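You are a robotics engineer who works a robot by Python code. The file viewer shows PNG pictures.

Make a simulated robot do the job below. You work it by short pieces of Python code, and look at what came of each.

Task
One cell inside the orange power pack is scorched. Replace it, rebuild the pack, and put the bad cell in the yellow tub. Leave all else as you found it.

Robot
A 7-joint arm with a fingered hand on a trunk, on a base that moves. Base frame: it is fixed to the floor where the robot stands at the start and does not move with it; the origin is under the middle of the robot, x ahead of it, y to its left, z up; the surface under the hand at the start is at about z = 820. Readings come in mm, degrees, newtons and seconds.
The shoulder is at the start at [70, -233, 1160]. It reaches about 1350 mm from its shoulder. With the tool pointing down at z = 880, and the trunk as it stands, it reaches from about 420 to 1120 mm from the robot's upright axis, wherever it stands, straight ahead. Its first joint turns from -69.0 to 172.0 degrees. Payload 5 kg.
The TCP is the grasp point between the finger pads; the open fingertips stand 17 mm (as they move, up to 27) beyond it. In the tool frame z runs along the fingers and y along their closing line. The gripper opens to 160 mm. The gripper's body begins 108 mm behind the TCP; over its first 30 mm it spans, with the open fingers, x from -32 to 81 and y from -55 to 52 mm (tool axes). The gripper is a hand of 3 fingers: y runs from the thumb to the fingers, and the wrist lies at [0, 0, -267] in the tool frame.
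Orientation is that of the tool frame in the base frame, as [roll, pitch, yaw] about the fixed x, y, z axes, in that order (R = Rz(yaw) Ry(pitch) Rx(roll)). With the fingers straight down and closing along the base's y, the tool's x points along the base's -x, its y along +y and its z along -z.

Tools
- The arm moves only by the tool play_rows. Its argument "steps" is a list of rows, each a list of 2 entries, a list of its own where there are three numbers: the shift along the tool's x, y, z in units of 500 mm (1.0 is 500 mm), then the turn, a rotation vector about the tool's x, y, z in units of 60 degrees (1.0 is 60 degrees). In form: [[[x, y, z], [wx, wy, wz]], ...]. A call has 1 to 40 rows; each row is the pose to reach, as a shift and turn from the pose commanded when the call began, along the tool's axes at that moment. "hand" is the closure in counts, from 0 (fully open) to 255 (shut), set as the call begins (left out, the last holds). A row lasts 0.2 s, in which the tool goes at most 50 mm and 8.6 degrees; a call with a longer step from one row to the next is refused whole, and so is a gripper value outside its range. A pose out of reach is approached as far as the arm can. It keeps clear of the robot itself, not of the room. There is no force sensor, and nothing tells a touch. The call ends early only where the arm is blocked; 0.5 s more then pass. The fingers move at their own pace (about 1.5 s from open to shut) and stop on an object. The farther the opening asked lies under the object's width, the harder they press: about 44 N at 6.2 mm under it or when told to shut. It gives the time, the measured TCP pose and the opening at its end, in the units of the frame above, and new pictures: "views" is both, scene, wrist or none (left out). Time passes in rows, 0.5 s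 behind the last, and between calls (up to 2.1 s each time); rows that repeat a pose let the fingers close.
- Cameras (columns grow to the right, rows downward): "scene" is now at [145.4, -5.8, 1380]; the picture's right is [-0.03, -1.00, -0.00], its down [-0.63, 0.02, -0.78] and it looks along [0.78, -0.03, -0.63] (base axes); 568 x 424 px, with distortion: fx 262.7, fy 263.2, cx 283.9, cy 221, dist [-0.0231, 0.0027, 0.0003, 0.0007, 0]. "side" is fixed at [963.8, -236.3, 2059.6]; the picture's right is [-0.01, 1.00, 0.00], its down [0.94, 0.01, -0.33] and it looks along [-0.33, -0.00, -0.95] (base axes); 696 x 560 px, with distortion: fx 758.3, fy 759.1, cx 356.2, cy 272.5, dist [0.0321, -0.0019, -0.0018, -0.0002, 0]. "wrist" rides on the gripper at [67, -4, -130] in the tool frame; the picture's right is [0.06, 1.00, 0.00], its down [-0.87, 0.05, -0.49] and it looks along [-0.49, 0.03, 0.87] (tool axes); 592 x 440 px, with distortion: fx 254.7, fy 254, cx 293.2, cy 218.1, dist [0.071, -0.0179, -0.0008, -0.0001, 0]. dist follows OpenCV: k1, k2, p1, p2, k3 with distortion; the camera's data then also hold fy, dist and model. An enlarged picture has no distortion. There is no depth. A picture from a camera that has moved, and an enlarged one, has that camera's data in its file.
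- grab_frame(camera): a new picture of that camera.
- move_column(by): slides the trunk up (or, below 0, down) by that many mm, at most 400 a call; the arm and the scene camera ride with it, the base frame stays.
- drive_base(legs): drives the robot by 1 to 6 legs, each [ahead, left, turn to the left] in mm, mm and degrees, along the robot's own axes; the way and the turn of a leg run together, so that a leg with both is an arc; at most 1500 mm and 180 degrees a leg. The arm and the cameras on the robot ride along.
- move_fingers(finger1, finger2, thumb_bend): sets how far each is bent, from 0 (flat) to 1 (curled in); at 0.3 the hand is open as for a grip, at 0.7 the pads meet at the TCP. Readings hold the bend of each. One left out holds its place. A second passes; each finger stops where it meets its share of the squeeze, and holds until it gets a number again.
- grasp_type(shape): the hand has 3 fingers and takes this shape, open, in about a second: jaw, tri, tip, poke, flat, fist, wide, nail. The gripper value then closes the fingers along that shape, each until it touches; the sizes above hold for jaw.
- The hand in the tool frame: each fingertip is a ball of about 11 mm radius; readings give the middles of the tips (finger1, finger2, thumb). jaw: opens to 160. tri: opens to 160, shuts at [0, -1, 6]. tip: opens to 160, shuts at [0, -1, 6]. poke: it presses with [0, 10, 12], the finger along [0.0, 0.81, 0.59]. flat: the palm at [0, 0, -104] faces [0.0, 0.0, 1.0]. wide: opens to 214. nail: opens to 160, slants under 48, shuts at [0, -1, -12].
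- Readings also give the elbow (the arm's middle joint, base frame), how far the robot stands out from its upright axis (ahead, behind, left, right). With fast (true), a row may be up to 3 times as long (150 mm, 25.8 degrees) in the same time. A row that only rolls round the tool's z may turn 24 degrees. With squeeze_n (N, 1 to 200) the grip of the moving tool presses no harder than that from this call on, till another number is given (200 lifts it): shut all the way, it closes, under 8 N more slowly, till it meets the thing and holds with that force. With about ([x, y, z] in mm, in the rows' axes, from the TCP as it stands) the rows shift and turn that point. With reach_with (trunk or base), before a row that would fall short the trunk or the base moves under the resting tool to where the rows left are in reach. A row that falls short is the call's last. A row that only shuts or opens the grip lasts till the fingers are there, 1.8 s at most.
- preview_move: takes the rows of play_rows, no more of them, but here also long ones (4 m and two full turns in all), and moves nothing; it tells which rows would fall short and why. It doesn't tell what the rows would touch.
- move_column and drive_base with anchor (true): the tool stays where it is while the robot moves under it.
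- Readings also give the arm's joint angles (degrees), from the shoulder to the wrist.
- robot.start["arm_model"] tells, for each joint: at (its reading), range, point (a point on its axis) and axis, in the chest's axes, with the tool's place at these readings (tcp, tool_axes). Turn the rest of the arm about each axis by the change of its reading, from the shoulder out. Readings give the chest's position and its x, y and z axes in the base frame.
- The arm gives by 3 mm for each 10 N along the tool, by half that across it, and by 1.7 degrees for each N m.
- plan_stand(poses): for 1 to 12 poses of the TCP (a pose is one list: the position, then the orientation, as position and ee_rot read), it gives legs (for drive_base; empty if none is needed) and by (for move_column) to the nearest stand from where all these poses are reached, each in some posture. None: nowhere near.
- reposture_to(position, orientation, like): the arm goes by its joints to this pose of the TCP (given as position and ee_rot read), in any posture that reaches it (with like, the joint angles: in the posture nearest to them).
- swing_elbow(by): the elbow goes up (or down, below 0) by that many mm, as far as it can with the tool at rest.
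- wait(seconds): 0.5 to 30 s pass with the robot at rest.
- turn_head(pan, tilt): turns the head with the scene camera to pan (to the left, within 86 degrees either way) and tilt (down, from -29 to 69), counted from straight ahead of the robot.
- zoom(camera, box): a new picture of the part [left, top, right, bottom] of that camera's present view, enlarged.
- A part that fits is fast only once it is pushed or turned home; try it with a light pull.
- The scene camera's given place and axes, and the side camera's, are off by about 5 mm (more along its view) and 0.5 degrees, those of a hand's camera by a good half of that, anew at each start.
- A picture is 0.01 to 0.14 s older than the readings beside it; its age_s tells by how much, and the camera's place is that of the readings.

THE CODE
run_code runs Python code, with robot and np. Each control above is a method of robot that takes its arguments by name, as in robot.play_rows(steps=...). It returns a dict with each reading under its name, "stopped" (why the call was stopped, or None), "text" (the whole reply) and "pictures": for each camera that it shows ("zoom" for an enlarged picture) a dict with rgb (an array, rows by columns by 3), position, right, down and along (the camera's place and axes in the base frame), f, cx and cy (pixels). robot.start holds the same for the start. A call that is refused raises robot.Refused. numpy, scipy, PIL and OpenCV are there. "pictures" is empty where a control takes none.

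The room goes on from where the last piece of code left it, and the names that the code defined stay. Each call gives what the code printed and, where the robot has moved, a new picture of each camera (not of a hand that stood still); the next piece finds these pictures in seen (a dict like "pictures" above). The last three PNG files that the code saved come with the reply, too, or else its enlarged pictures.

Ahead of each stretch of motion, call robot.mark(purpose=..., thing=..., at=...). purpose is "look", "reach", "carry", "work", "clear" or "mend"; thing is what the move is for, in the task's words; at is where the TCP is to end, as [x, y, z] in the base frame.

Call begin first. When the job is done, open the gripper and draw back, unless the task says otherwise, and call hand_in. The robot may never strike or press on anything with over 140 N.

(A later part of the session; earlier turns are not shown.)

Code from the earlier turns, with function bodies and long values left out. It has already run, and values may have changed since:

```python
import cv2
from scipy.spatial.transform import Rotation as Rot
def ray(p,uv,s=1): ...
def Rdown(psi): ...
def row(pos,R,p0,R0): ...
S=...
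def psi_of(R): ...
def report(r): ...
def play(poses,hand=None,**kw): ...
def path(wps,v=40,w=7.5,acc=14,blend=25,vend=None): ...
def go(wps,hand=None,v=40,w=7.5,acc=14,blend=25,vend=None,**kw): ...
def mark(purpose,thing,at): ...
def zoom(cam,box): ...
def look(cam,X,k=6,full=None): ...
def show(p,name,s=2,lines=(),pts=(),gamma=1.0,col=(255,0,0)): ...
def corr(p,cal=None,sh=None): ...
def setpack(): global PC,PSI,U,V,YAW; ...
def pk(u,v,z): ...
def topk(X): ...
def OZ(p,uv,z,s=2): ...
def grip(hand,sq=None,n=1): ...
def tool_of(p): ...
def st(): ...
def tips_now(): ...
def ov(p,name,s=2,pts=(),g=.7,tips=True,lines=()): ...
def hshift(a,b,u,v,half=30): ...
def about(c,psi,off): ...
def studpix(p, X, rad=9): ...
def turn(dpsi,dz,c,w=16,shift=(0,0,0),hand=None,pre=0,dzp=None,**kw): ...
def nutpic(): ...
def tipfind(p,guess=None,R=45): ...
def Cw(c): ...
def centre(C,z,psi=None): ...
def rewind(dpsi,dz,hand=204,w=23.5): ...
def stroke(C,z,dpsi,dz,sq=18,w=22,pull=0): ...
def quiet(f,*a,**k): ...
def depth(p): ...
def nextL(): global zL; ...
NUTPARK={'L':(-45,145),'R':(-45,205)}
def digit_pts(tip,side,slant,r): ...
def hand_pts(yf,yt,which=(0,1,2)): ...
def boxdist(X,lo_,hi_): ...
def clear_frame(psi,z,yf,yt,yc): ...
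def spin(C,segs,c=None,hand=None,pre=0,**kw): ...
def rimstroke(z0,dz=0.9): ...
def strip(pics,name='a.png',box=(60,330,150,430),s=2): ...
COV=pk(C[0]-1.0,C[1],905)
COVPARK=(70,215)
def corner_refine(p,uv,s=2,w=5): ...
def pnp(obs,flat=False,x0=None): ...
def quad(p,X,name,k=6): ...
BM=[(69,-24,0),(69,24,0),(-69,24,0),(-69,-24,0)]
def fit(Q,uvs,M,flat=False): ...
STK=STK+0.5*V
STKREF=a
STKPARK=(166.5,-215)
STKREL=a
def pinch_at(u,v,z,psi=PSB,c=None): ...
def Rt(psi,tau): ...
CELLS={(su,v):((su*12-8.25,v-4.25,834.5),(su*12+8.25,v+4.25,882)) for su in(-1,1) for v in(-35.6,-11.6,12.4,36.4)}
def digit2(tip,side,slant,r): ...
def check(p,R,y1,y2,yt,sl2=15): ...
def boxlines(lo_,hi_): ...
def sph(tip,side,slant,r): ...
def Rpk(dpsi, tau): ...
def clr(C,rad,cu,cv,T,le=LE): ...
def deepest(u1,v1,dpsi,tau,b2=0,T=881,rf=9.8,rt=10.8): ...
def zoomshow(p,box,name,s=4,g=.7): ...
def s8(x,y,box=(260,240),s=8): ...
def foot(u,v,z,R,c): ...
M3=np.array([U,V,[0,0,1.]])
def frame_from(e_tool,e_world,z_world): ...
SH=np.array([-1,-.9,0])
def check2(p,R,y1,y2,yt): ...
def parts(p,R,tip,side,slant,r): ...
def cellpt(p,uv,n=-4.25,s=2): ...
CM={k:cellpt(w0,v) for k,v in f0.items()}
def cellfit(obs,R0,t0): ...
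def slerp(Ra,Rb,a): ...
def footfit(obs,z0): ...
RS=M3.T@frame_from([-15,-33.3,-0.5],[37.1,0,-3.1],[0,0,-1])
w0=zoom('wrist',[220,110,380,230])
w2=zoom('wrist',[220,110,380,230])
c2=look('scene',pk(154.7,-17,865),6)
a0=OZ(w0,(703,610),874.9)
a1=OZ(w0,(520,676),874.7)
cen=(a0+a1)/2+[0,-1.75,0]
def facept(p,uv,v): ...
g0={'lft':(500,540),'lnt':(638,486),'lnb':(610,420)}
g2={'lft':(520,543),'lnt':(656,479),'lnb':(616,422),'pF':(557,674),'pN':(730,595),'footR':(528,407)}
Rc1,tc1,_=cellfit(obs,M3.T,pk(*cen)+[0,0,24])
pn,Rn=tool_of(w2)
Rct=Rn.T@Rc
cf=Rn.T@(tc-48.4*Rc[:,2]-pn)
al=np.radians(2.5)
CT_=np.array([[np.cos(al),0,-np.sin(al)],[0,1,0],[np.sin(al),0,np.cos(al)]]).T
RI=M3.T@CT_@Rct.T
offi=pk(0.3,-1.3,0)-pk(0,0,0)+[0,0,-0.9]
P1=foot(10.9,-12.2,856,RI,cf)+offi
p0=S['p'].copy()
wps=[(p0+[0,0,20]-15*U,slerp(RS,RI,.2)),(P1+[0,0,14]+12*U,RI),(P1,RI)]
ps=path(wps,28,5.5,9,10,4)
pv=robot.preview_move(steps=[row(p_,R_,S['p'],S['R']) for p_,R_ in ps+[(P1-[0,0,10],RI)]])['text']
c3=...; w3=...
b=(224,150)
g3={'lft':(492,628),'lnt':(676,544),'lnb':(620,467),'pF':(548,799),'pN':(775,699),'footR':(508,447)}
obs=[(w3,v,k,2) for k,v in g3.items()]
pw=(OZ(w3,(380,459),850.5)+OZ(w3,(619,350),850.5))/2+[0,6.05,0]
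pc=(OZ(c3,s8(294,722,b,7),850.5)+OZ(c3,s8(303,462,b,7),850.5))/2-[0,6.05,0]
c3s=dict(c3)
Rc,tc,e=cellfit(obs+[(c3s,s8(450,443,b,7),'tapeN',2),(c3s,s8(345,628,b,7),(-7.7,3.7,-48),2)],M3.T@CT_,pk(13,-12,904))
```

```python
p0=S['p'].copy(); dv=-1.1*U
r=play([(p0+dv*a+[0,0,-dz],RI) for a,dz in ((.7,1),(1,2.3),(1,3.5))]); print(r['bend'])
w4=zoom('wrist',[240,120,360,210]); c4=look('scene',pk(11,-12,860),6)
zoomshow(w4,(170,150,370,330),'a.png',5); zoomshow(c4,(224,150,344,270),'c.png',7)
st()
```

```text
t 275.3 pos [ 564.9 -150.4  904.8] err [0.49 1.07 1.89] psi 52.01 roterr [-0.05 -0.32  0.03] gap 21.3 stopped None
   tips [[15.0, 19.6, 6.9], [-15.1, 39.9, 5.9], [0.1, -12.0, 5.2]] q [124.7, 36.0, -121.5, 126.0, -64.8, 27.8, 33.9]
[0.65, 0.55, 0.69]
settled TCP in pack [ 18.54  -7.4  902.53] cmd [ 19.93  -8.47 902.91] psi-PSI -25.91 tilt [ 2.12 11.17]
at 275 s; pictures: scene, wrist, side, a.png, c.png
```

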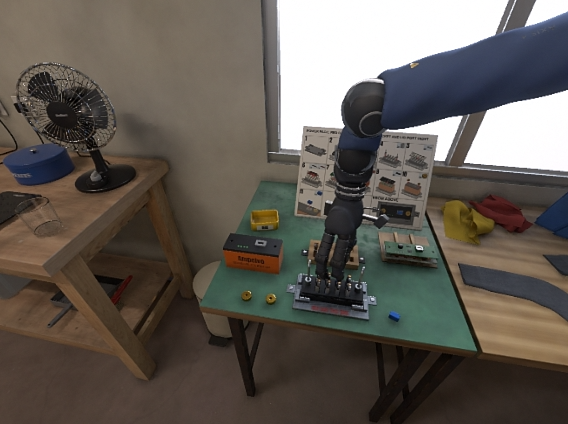

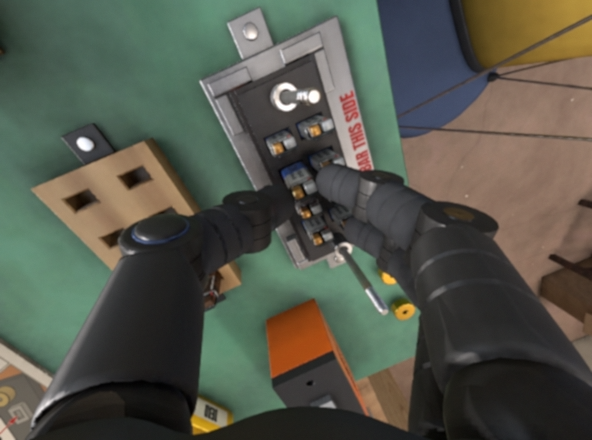

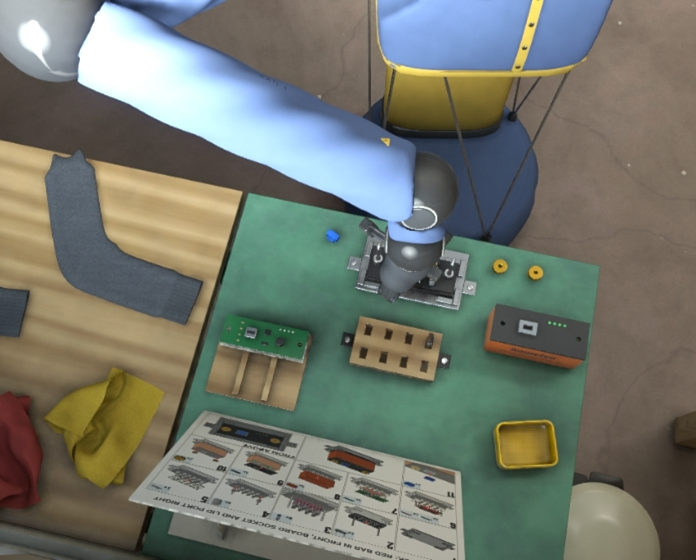

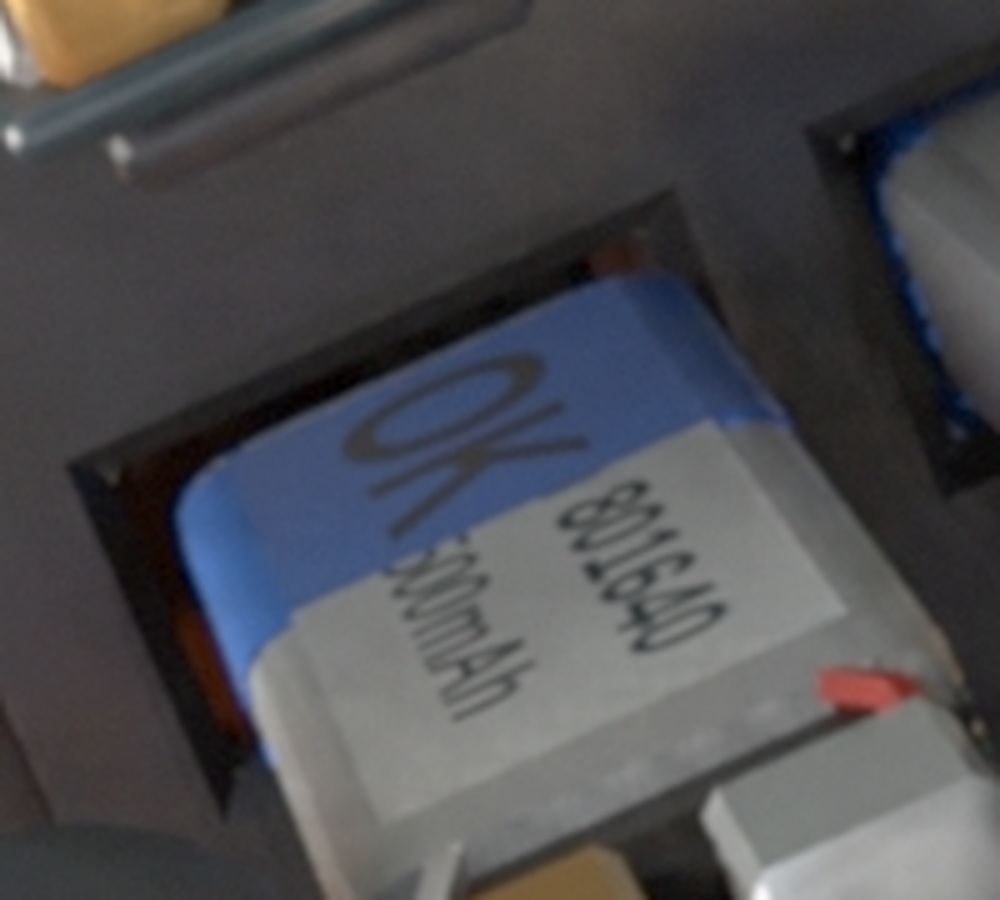

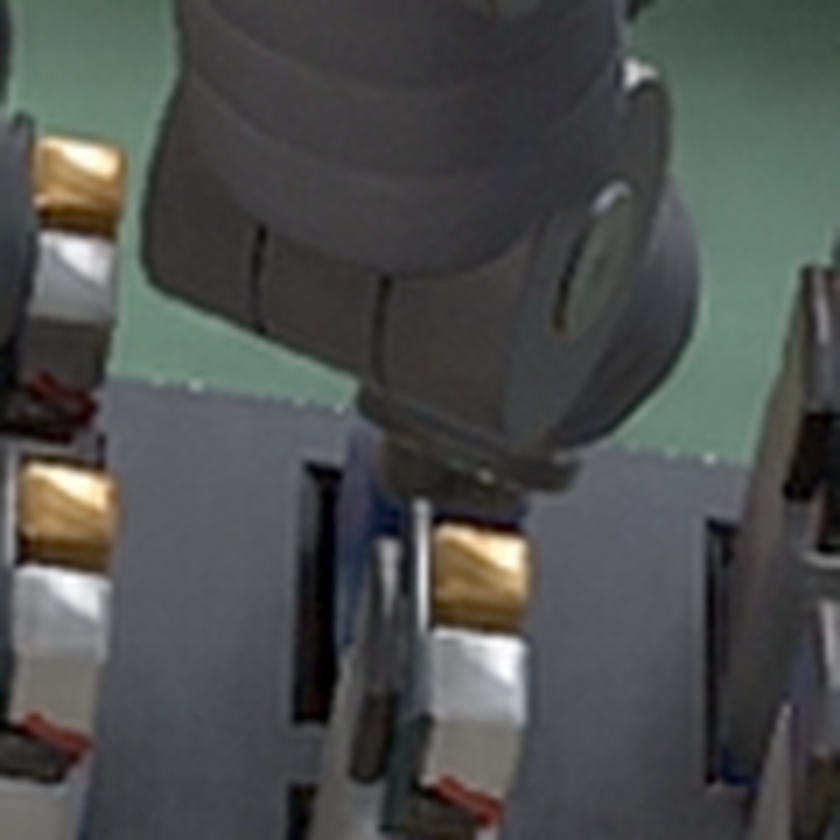

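```python
b=(170,150)
pw=(OZ(w4,s8(62,463,b,5),850.5)+OZ(w4,s8(673,185,b,5),850.5))/2+[0,6.05,0]
fa=OZ(w4,s8(175,510,b,5),852); fb=OZ(w4,s8(700,295,b,5),852); print((fa+fb)/2-pw, OZ(w4,s8(432,365,b,5),852)+[0,4,0]-pw)
p0=S['p'].copy(); dv=0.6*U
r=play([(p0+dv*a+[0,0,-dz],RI) for a,dz in ((1,1),(1,2.3),(1,3.8),(1,5.2),(1,6.2))]); print(r['bend'])
w5=zoom('wrist',[240,120,360,210]); c5=look('scene',pk(11,-12,860),6)
strip([w4,w5],'a.png',(130,430,150,430),3); zoomshow(c5,(224,150,344,270),'c.png',6)
st()
```

```text
[-0.93 -3.44  1.5 ] [-1.2  -0.54  1.5 ]
t 276.6 pos [ 564.6 -150.8  898.2] err [-0.4   0.8   1.49] psi 52.01 roterr [-0.05 -0.32  0.03] gap 21.3 stopped None
   tips [[15.0, 19.6, 6.9], [-15.1, 39.9, 5.9], [0.1, -12.0, 5.2]] q [124.1, 35.9, -121.6, 125.9, -64.6, 27.2, 33.8]
[0.65, 0.55, 0.69]
settled TCP in pack [ 21.29  -7.01 895.91] cmd [ 20.53  -8.47 896.71] psi-PSI -25.97 tilt [ 2.05 11.32]
at 277 s; pictures: scene, wrist, side, a.png, c.png
```

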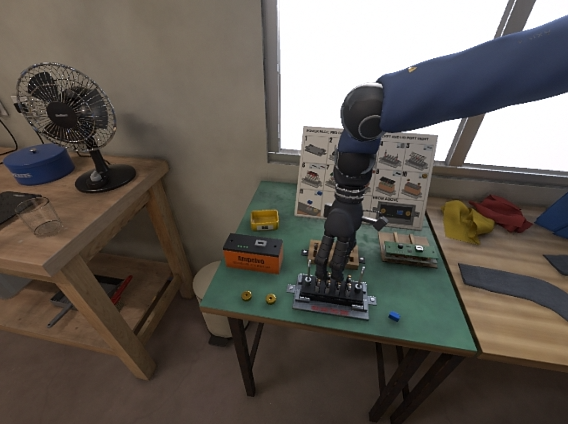

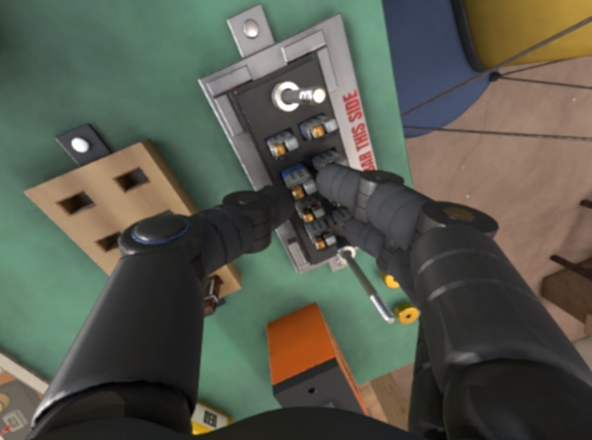

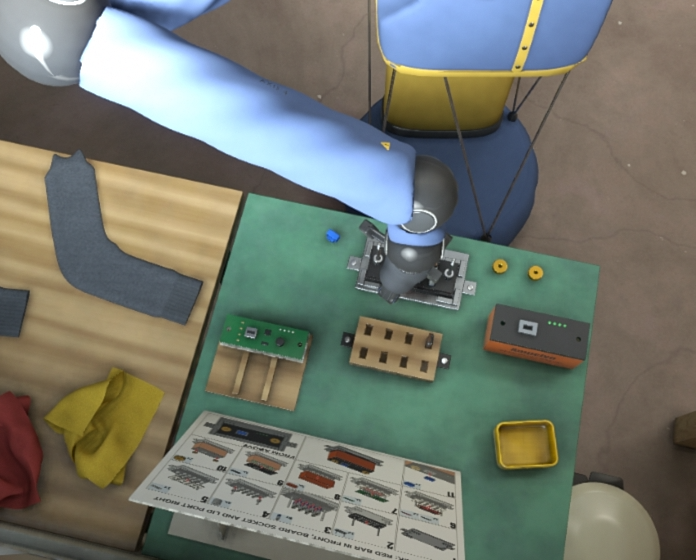

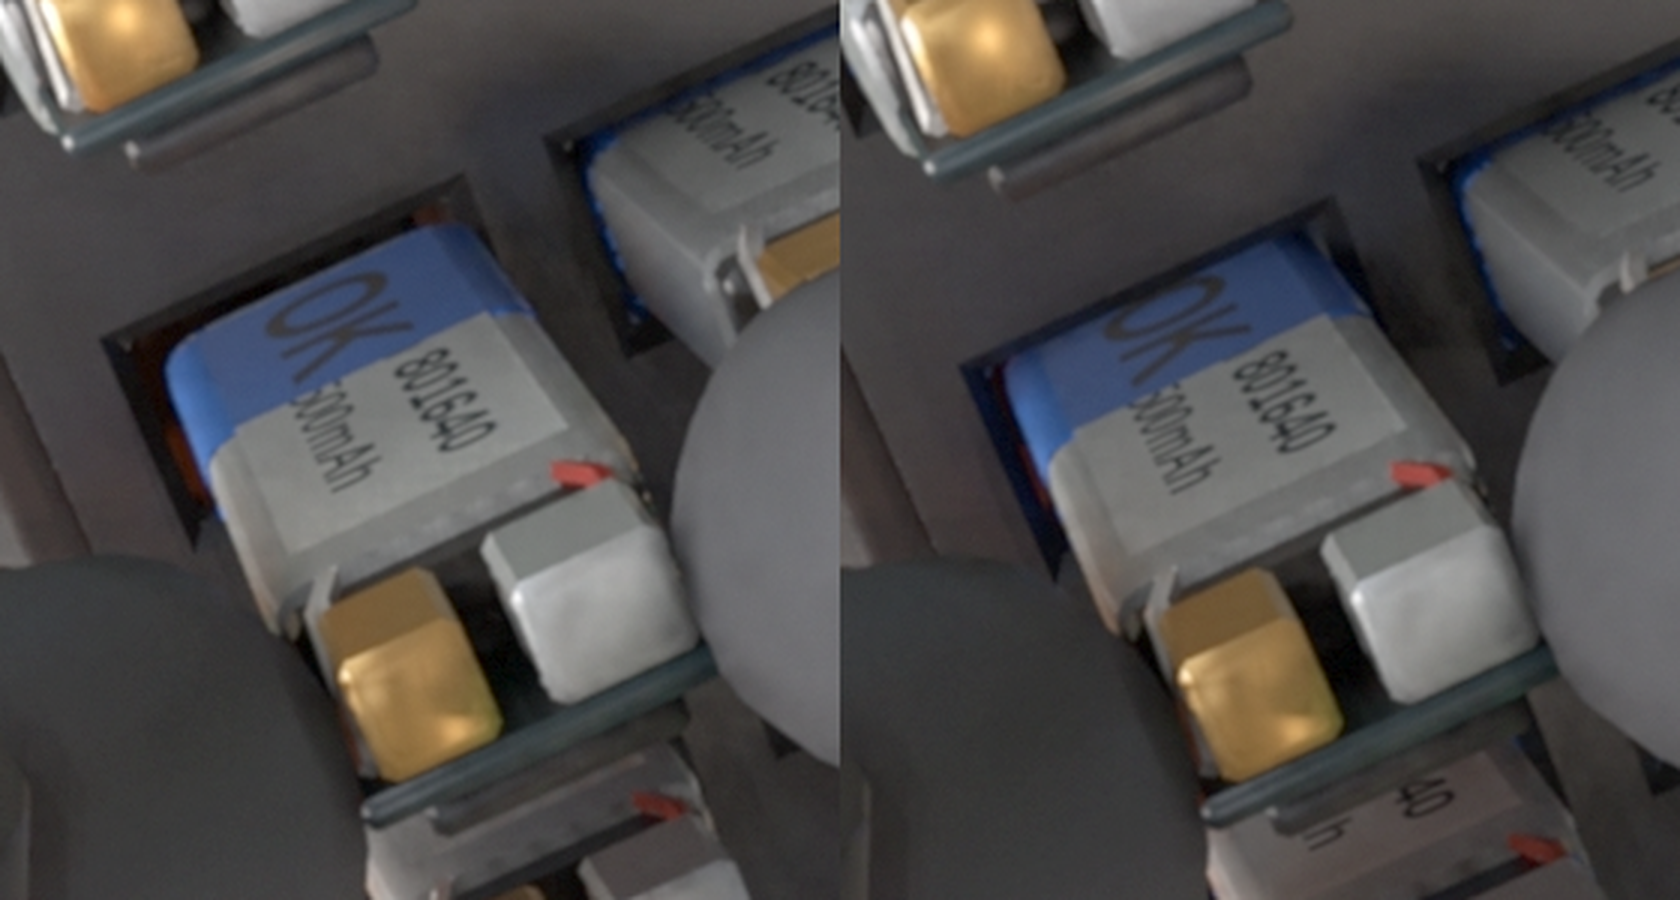

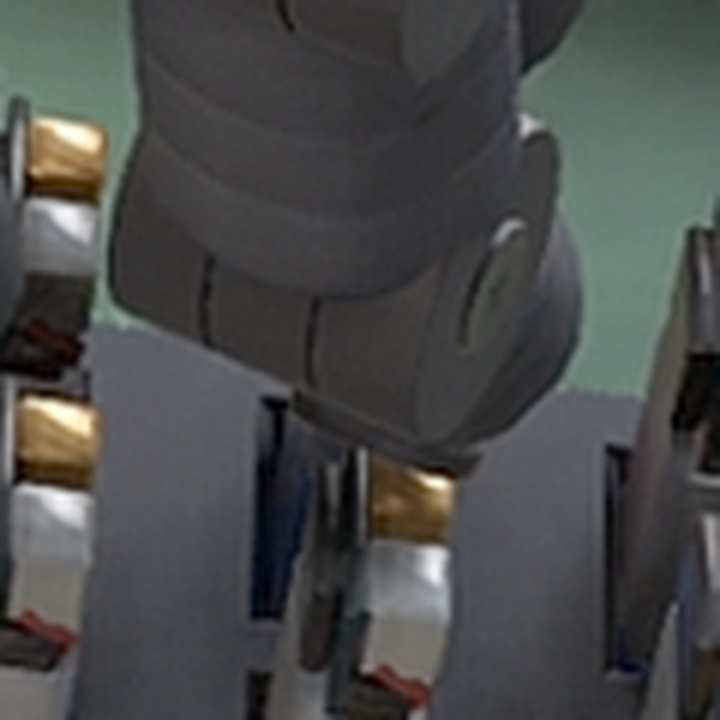

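```python
mark('clear','spare cell',S['p']+[0,0,60])
r=robot.move_fingers(finger1=0.64,thumb_bend=0.665); report(r); print(r['bend'])
w6=zoom('wrist',[240,120,360,210]); show(w6,'a.png',2,gamma=.7)
```

```text
t 277.5 pos [ 564.5 -150.8  898.4] err [-0.5   0.8   1.69] psi 52.01 roterr [-0.05 -0.32  0.03] gap 29.0 stopped None
   tips [[14.2, 21.7, 7.4], [-15.1, 39.9, 5.9], [-0.3, -18.7, 4.9]] q [124.1, 35.9, -121.6, 125.9, -64.6, 27.2, 33.8]
[0.64, 0.55, 0.66]
at 278 s; pictures: scene, wrist, side, a.png
```

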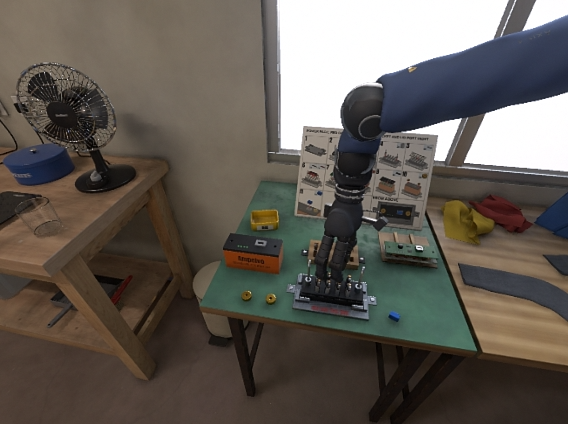

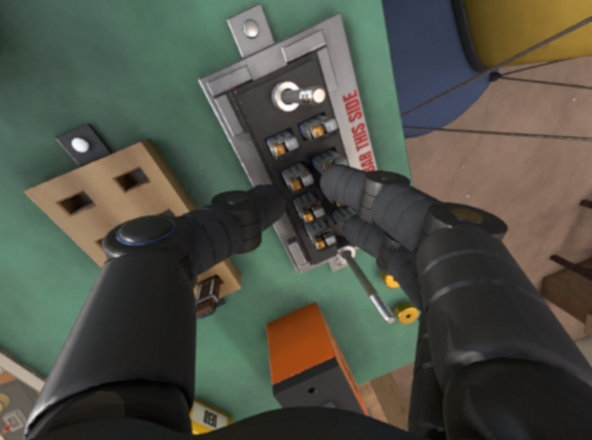

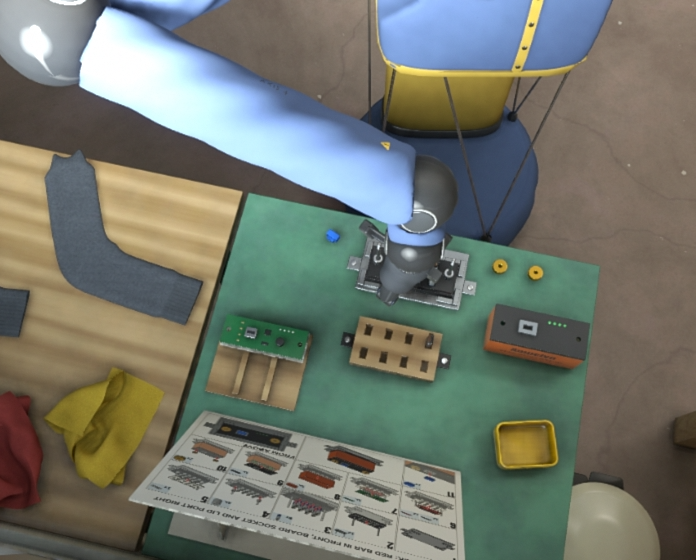

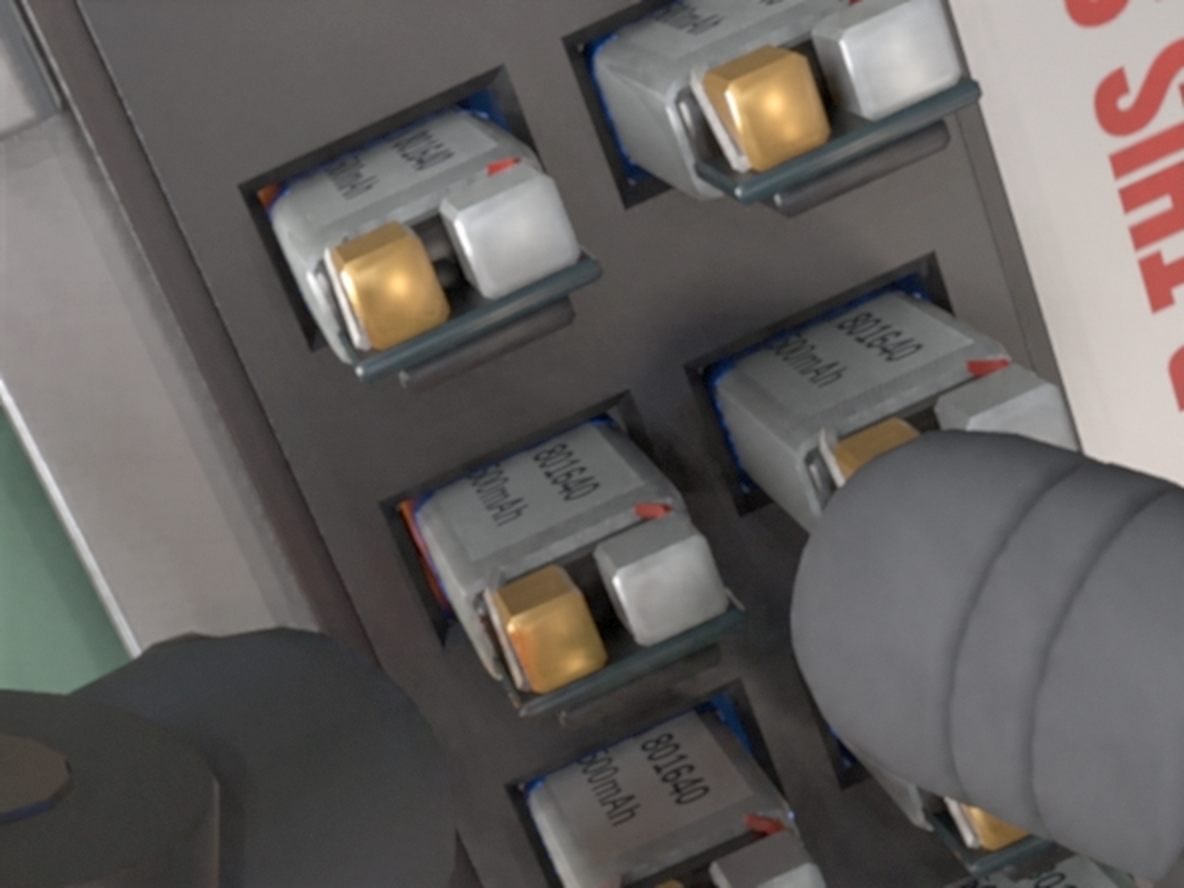

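```python
print(STKPARK,STK,topk(STK),COV,COVPARK,NUTPARK, BM, {k:(v if k!='rgb' else v.shape) for k,v in STKREL.items() if k in('f','cx','cy','rgb','tool')},{k:(v if k!='rgb' else v.shape) for k,v in STKREF.items() if k in('f','cx','cy','rgb','tool')})
```

```text
(166.5, -215) [ 546.08 -138.8   877.9 ] [ -0.65   0.09 877.9 ] [ 545.68 -139.74  905.  ] (70, 215) {'L': (-45, 145), 'R': (-45, 205)} [(69, -24, 0), (69, 24, 0), (-69, 24, 0), (-69, -24, 0)] {'f': 386.2, 'cx': 286.2, 'cy': 290.5, 'rgb': (444, 592, 3), 'tool': (array([ 663. , -382.1,  842. ]), array([[-0.21, -0.98,  0.  ],
       [-0.98,  0.21,  0.  ],
       [-0.  , -0.  , -1.  ]]))} {'f': 386.2, 'cx': 286.2, 'cy': 290.5, 'rgb': (444, 592, 3), 'tool': (array([ 546.4, -136.5,  958.6]), array([[-0.21, -0.98,  0.  ],
       [-0.98,  0.21,  0.  ],
       [-0.  , -0.  , -1.  ]]))}
at 278 s; pictures: none, as the robot has not moved
```

```python
PS_=pk(STKPARK[0],STKPARK[1],839.8); p0=S['p'].copy()
mark('reach','comb plate with bars and board',PS_)
wps=[(p0+[0,0,78],slerp(RI,Rdown(PSI),.25)),(PS_+[0,0,110],PSI),(PS_+[0,0,30],PSI)]
ps=path(wps,44,7.5,14,25,8); m=[]
for p_,R_ in ps:
    d=digit2((15,41,6),1,35,10.3)+digit2((-15,41,6),1,35,10.3)+digit2((0,-42,5),-1,20,11)
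    m.append(min(boxdist(p_+R_@c,(-1,sv-1,850),(-1,sv-1,935.6))-r-3 for c,r in d for sv in(-60,60)))
print(np.round(m,1))
if min(m)>10:
    r=play(ps,158,squeeze_n=10); st()
    c=look('scene',pk(0,0,880),6); show(c,'a.png',2,gamma=.7)
    s=look('side',pk(0,0,880),6); show(s,'b.png',1.5,gamma=.7)
    w=zoom('wrist',[130,20,470,320]); ov(w,'c.png',2)
```

```text
[ 19.2  25.1  37.9  19.9  30.1  54.9  89.  129.3 160.2 160.  157.7 157.5 157.5]
t 280.4 pos [ 664.4 -382.8  870.8] err [-0.18  1.28  1.  ] psi 78.00 roterr [ 0.06 -0.22  0.06] gap 60.6 stopped None
   tips [[15.1, 40.7, 7.4], [-15.5, 40.3, 5.7], [0.3, -43.9, 5.4]] q [128.4, 53.3, -133.1, 117.4, -70.4, 14.0, -19.8]
settled TCP in pack [ 165.57 -215.04  871.39] cmd [ 166.5 -215.   869.8] psi-PSI 0.21 tilt [-0.13 -0.22]
at 280 s; pictures: scene, wrist, side, a.png, b.png, c.png
```

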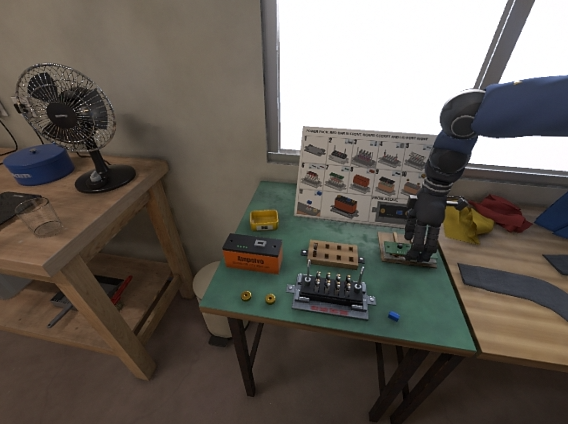

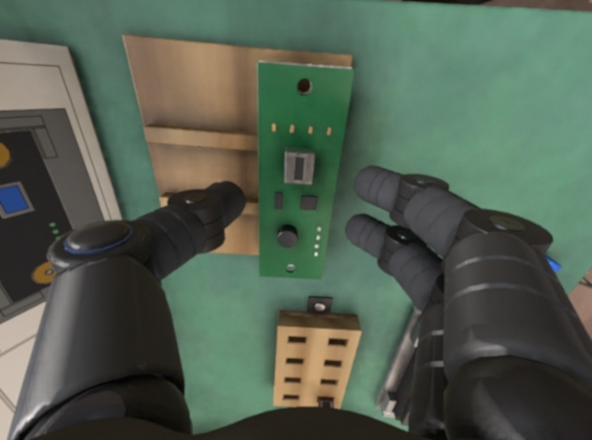

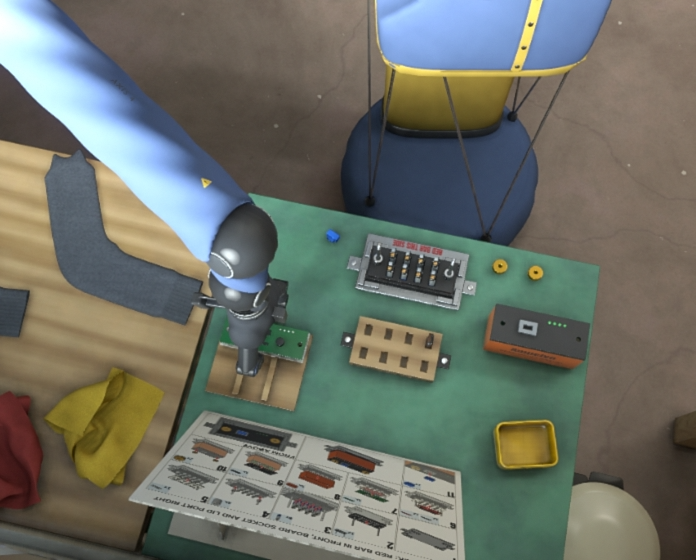

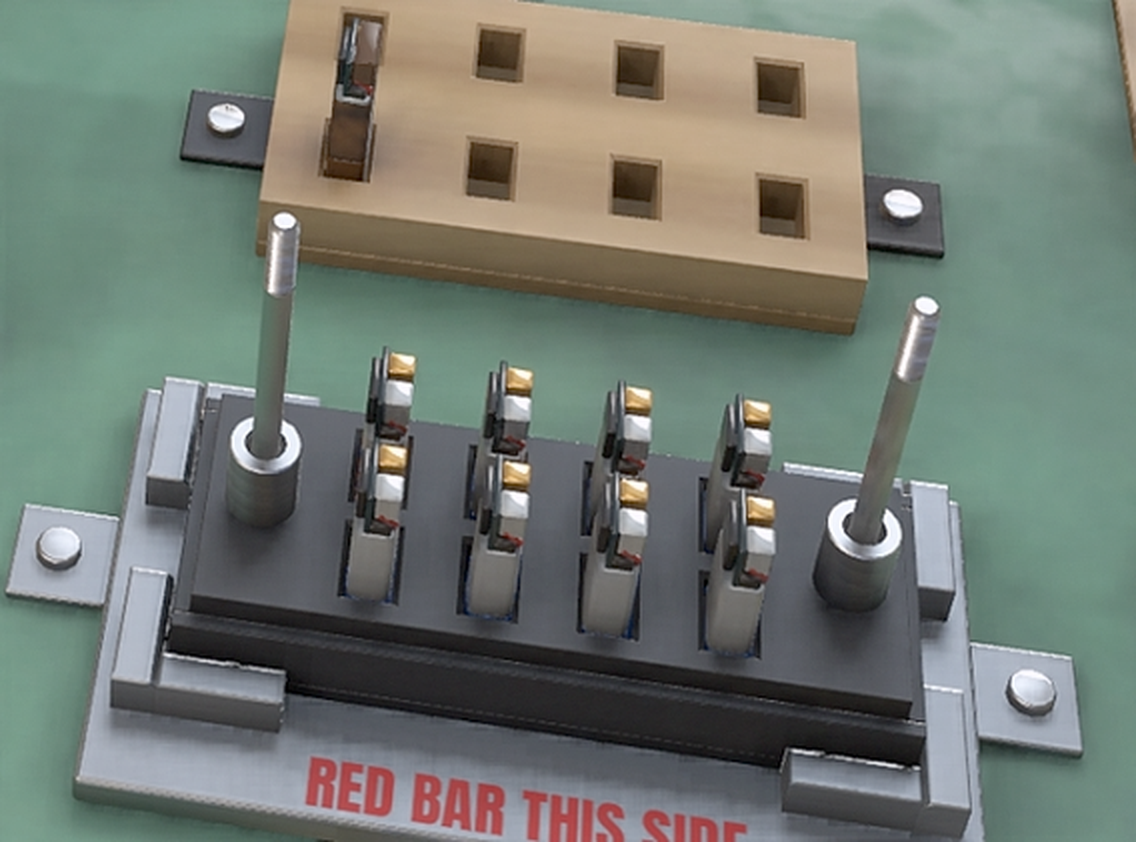

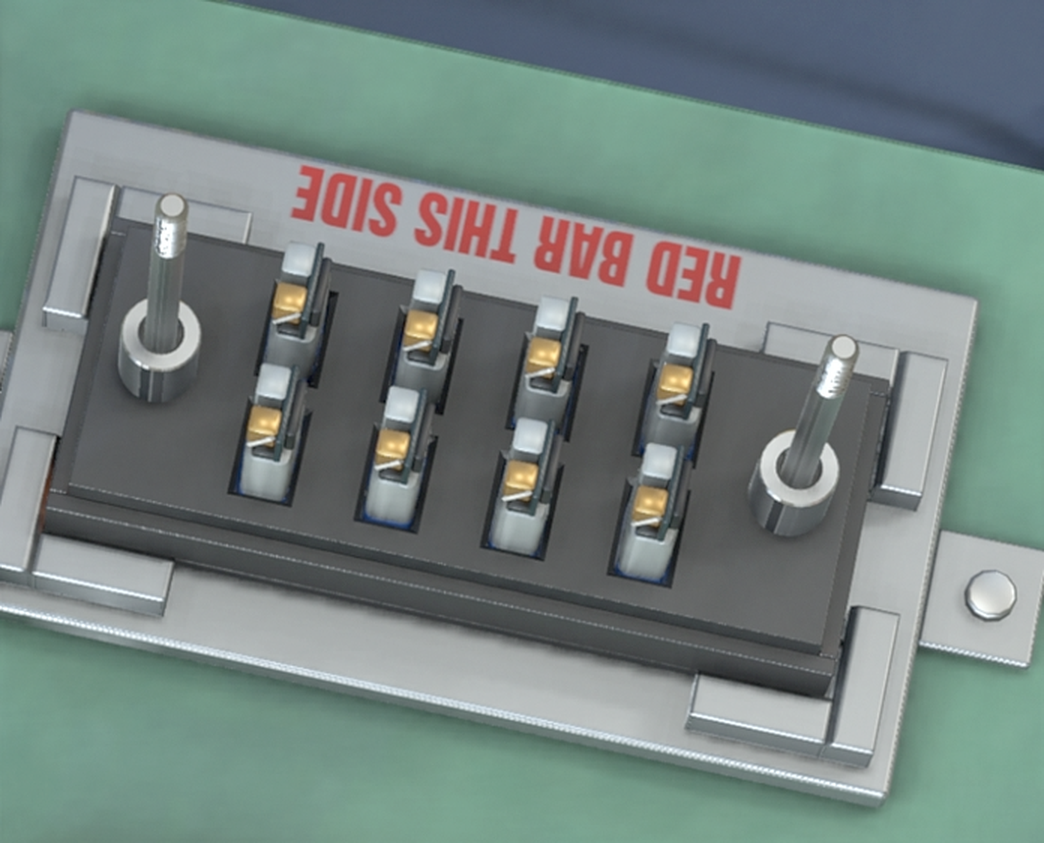

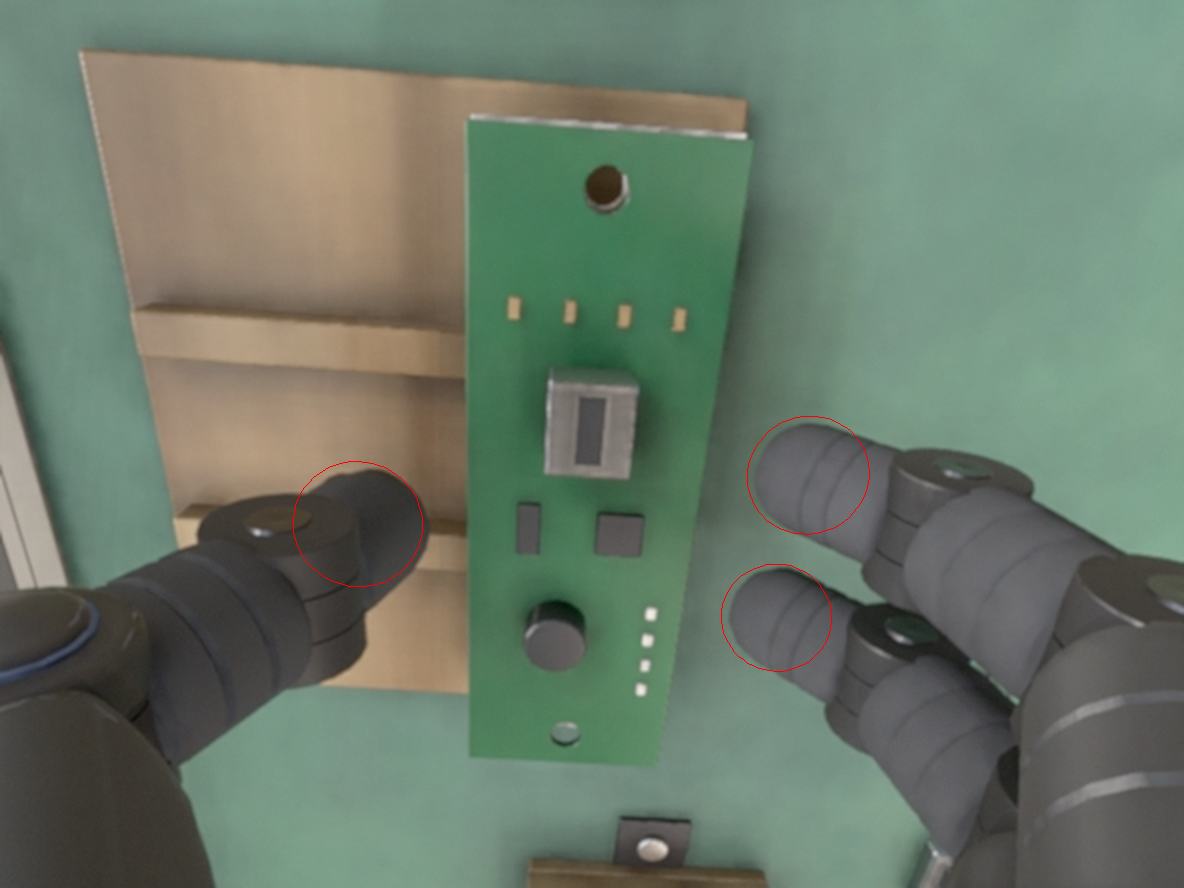

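```python
x,e=pnp([(w,uv,m,2) for uv,m in zip([(468,120),(752,138),(657,765),(470,755)],BM)],True); print(x,e)
show(STKREF,'a.png',2,gamma=.7); show(STKREL,'b.png',2,gamma=.7)
```

```text
[ 0.1  -0.68 18.65 -0.   -0.   -0.13] 0.44273127599816675
at 280 s; pictures: a.png, b.png
```

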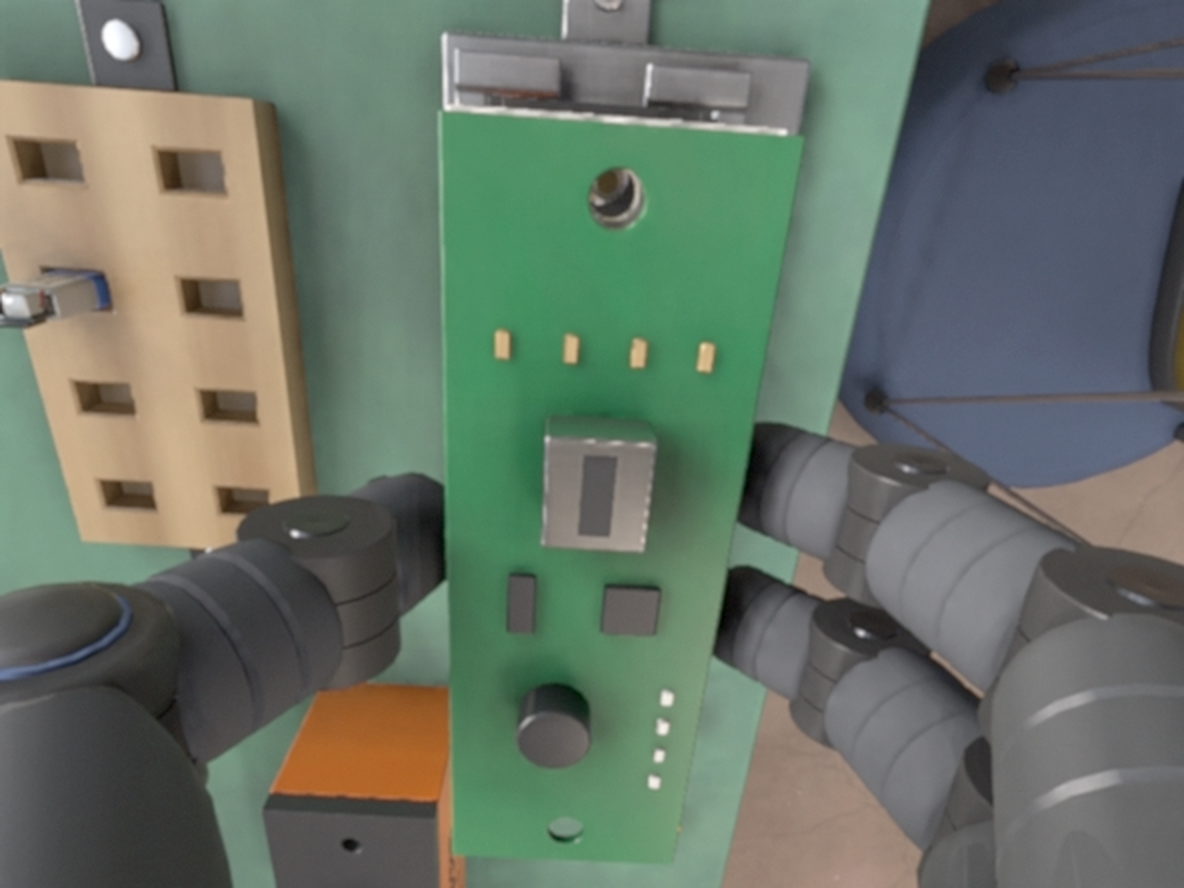

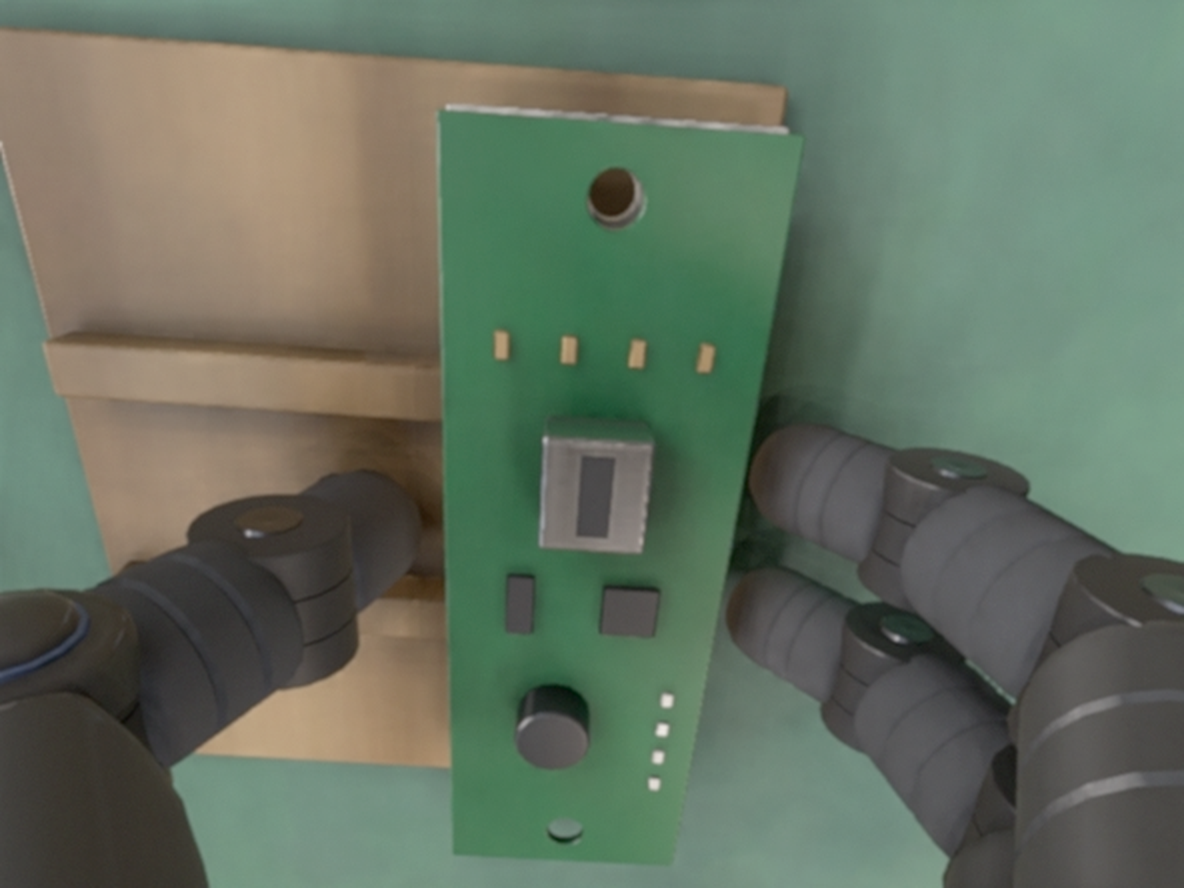

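```python
x0,e=pnp([(STKREL,uv,m,2) for uv,m in zip([(440,111),(802,137),(672,864),(454,854)],BM)],True); print(x0,e)
r=go([(PS_+[0,0,0.3],PSI)],v=12,acc=6,vend=3); st()
w=zoom('wrist',[130,20,470,320]); 
def shiftof(p0,p1,box):
    T=p0['rgb'][box[1]:box[3],box[0]:box[2]]; m=cv2.matchTemplate(p1['rgb'],T,cv2.TM_CCOEFF_NORMED); _,mx,_,(x,y)=cv2.minMaxLoc(m)
    sub=lambda a,b,c: 0.5*(a-c)/(a-2*b+c)
    return round(x+sub(*m[y,x-1:x+2])-box[0],2),round(y+sub(*m[y-1:y+2,x])-box[1],2),round(mx,2)
SB=[(280,70,340,130),(255,195,345,290),(245,330,345,400)]
print([shiftof(STKREL,w,b) for b in SB])
show(w,'a.png',2,gamma=.7)
```

```text
[  0.21  -0.35 -12.62   0.    -0.    -0.15] 0.33984943011446234
t 281.7 pos [ 663.7 -383.4  842.8] err [-0.88  0.68  2.7 ] psi 78.00 roterr [ 0.13 -0.34  0.06] gap 60.6 stopped None
   tips [[15.1, 40.7, 7.4], [-15.5, 40.3, 5.7], [-0.2, -41.9, 4.6]] q [123.4, 54.6, -129.8, 117.1, -71.1, 10.9, -20.2]
settled TCP in pack [ 166.56 -214.63  841.63] cmd [ 166.5 -215.   840.1] psi-PSI 0.13 tilt [ 0.06 -0.38]
[(np.float32(1.8), np.float32(4.02), 0.98), (np.float32(1.89), np.float32(2.68), 0.99), (np.float32(0.93), np.float32(1.32), 0.99)]
at 282 s; pictures: scene, wrist, side, a.png
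```

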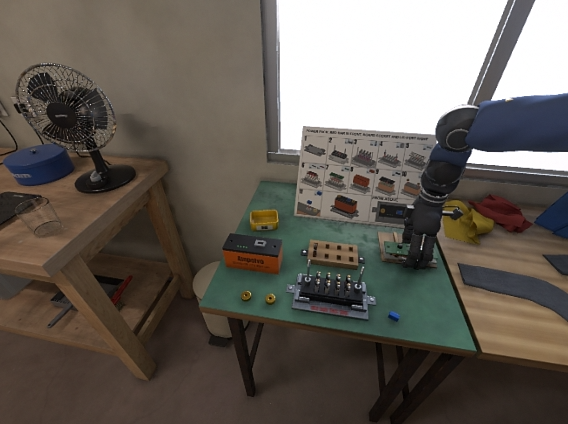

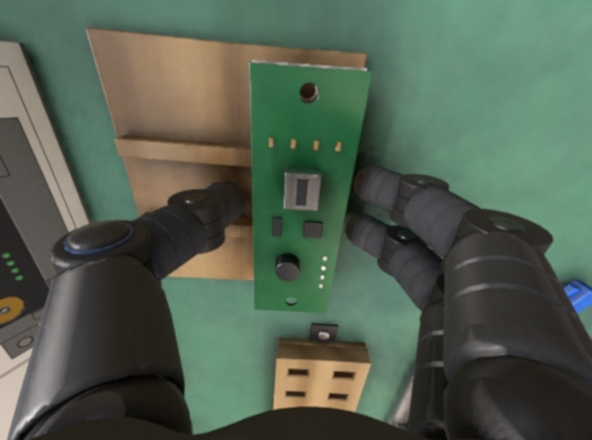

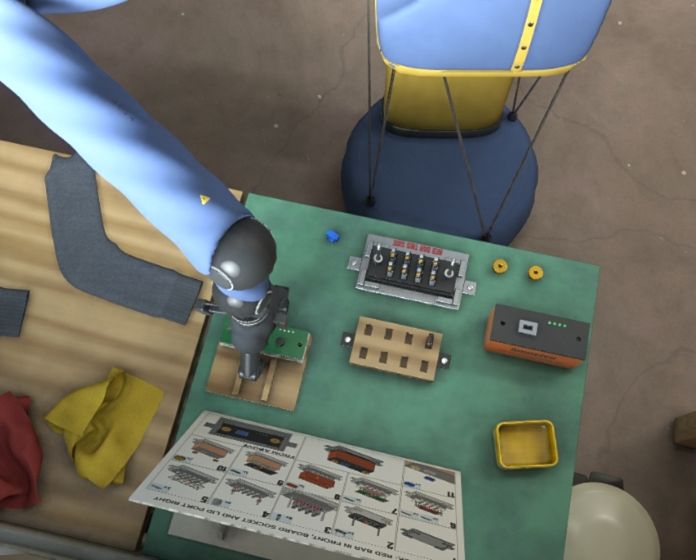

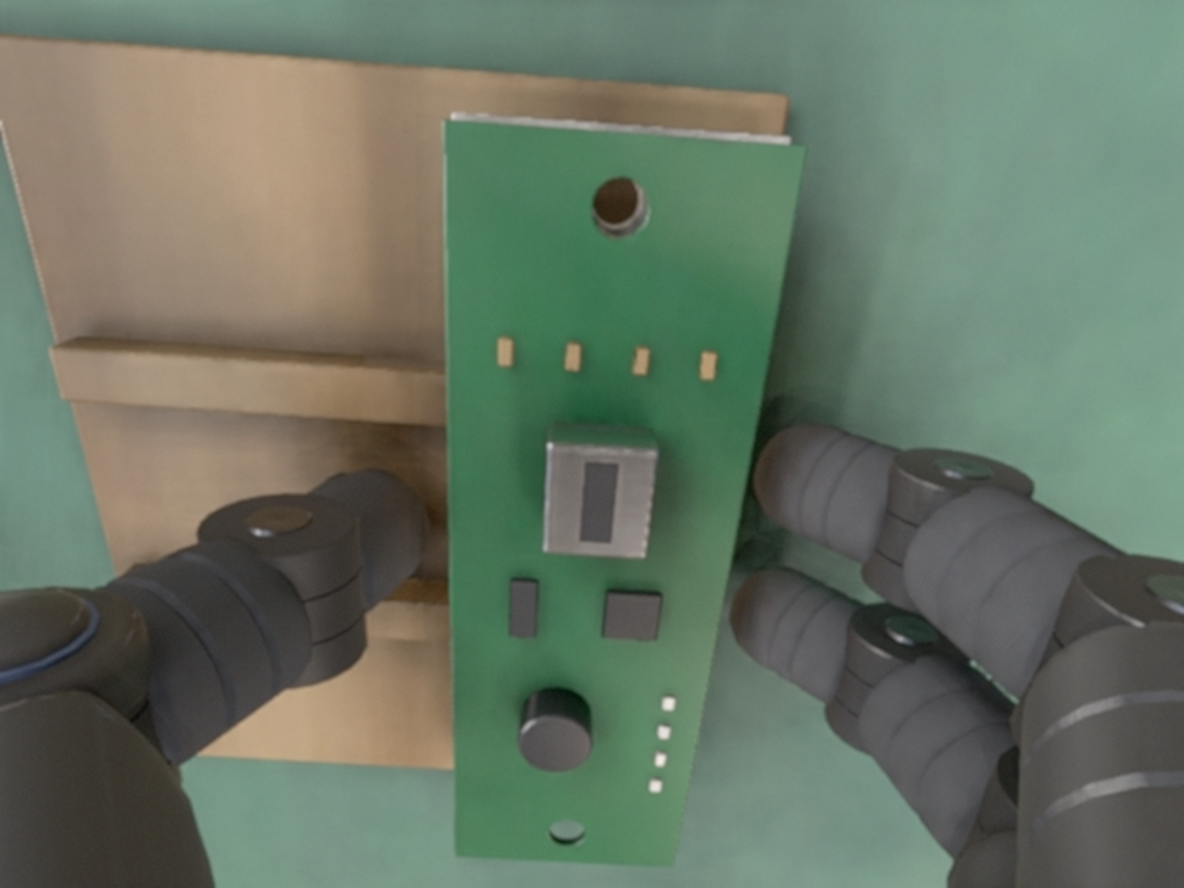

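```python
mark('carry','comb plate with bars and board',STK)
r=grip(255,10)
r=go([(S['p']+[0,0,14],PSI)],v=6,acc=3)
w=zoom('wrist',[130,20,470,320]); print([shiftof(STKREF,w,b) for b in SB])
Q=quad('wrist',[S['p']+S['R']@np.array([m[0],m[1],-14.]) for m in BM],'a.png')
c=look('scene',S['p']+[0,0,5],6); show(c,'b.png',2,gamma=.7)
```

```text
t 282.9 pos [ 663.7 -383.1  842.7] err [-0.88  0.98  2.6 ] psi 77.90 roterr [ 0.09 -0.53 -0.04] gap 46.3 stopped None
   tips [[14.7, 33.1, 5.9], [-15.1, 33.1, 5.3], [-0.4, -35.3, 5.2]] q [123.4, 54.6, -129.9, 117.2, -71.1, 10.7, -20.2]
t 284.1 pos [ 665.  -383.1  855.3] err [0.42 0.98 1.2 ] psi 78.00 roterr [ 0.17 -0.14  0.06] gap 45.7 stopped None
   tips [[14.7, 33.1, 5.9], [-15.1, 33.1, 5.3], [-0.4, -35.3, 5.2]] q [124.3, 54.7, -129.3, 117.2, -72.1, 11.8, -20.2]
[(np.float32(-0.97), np.float32(2.08), 0.83), (np.float32(-0.83), np.float32(2.26), 0.97), (np.float32(0.57), np.float32(1.47), 0.97)]
at 284 s; pictures: scene, wrist, side, a.png, b.png
```

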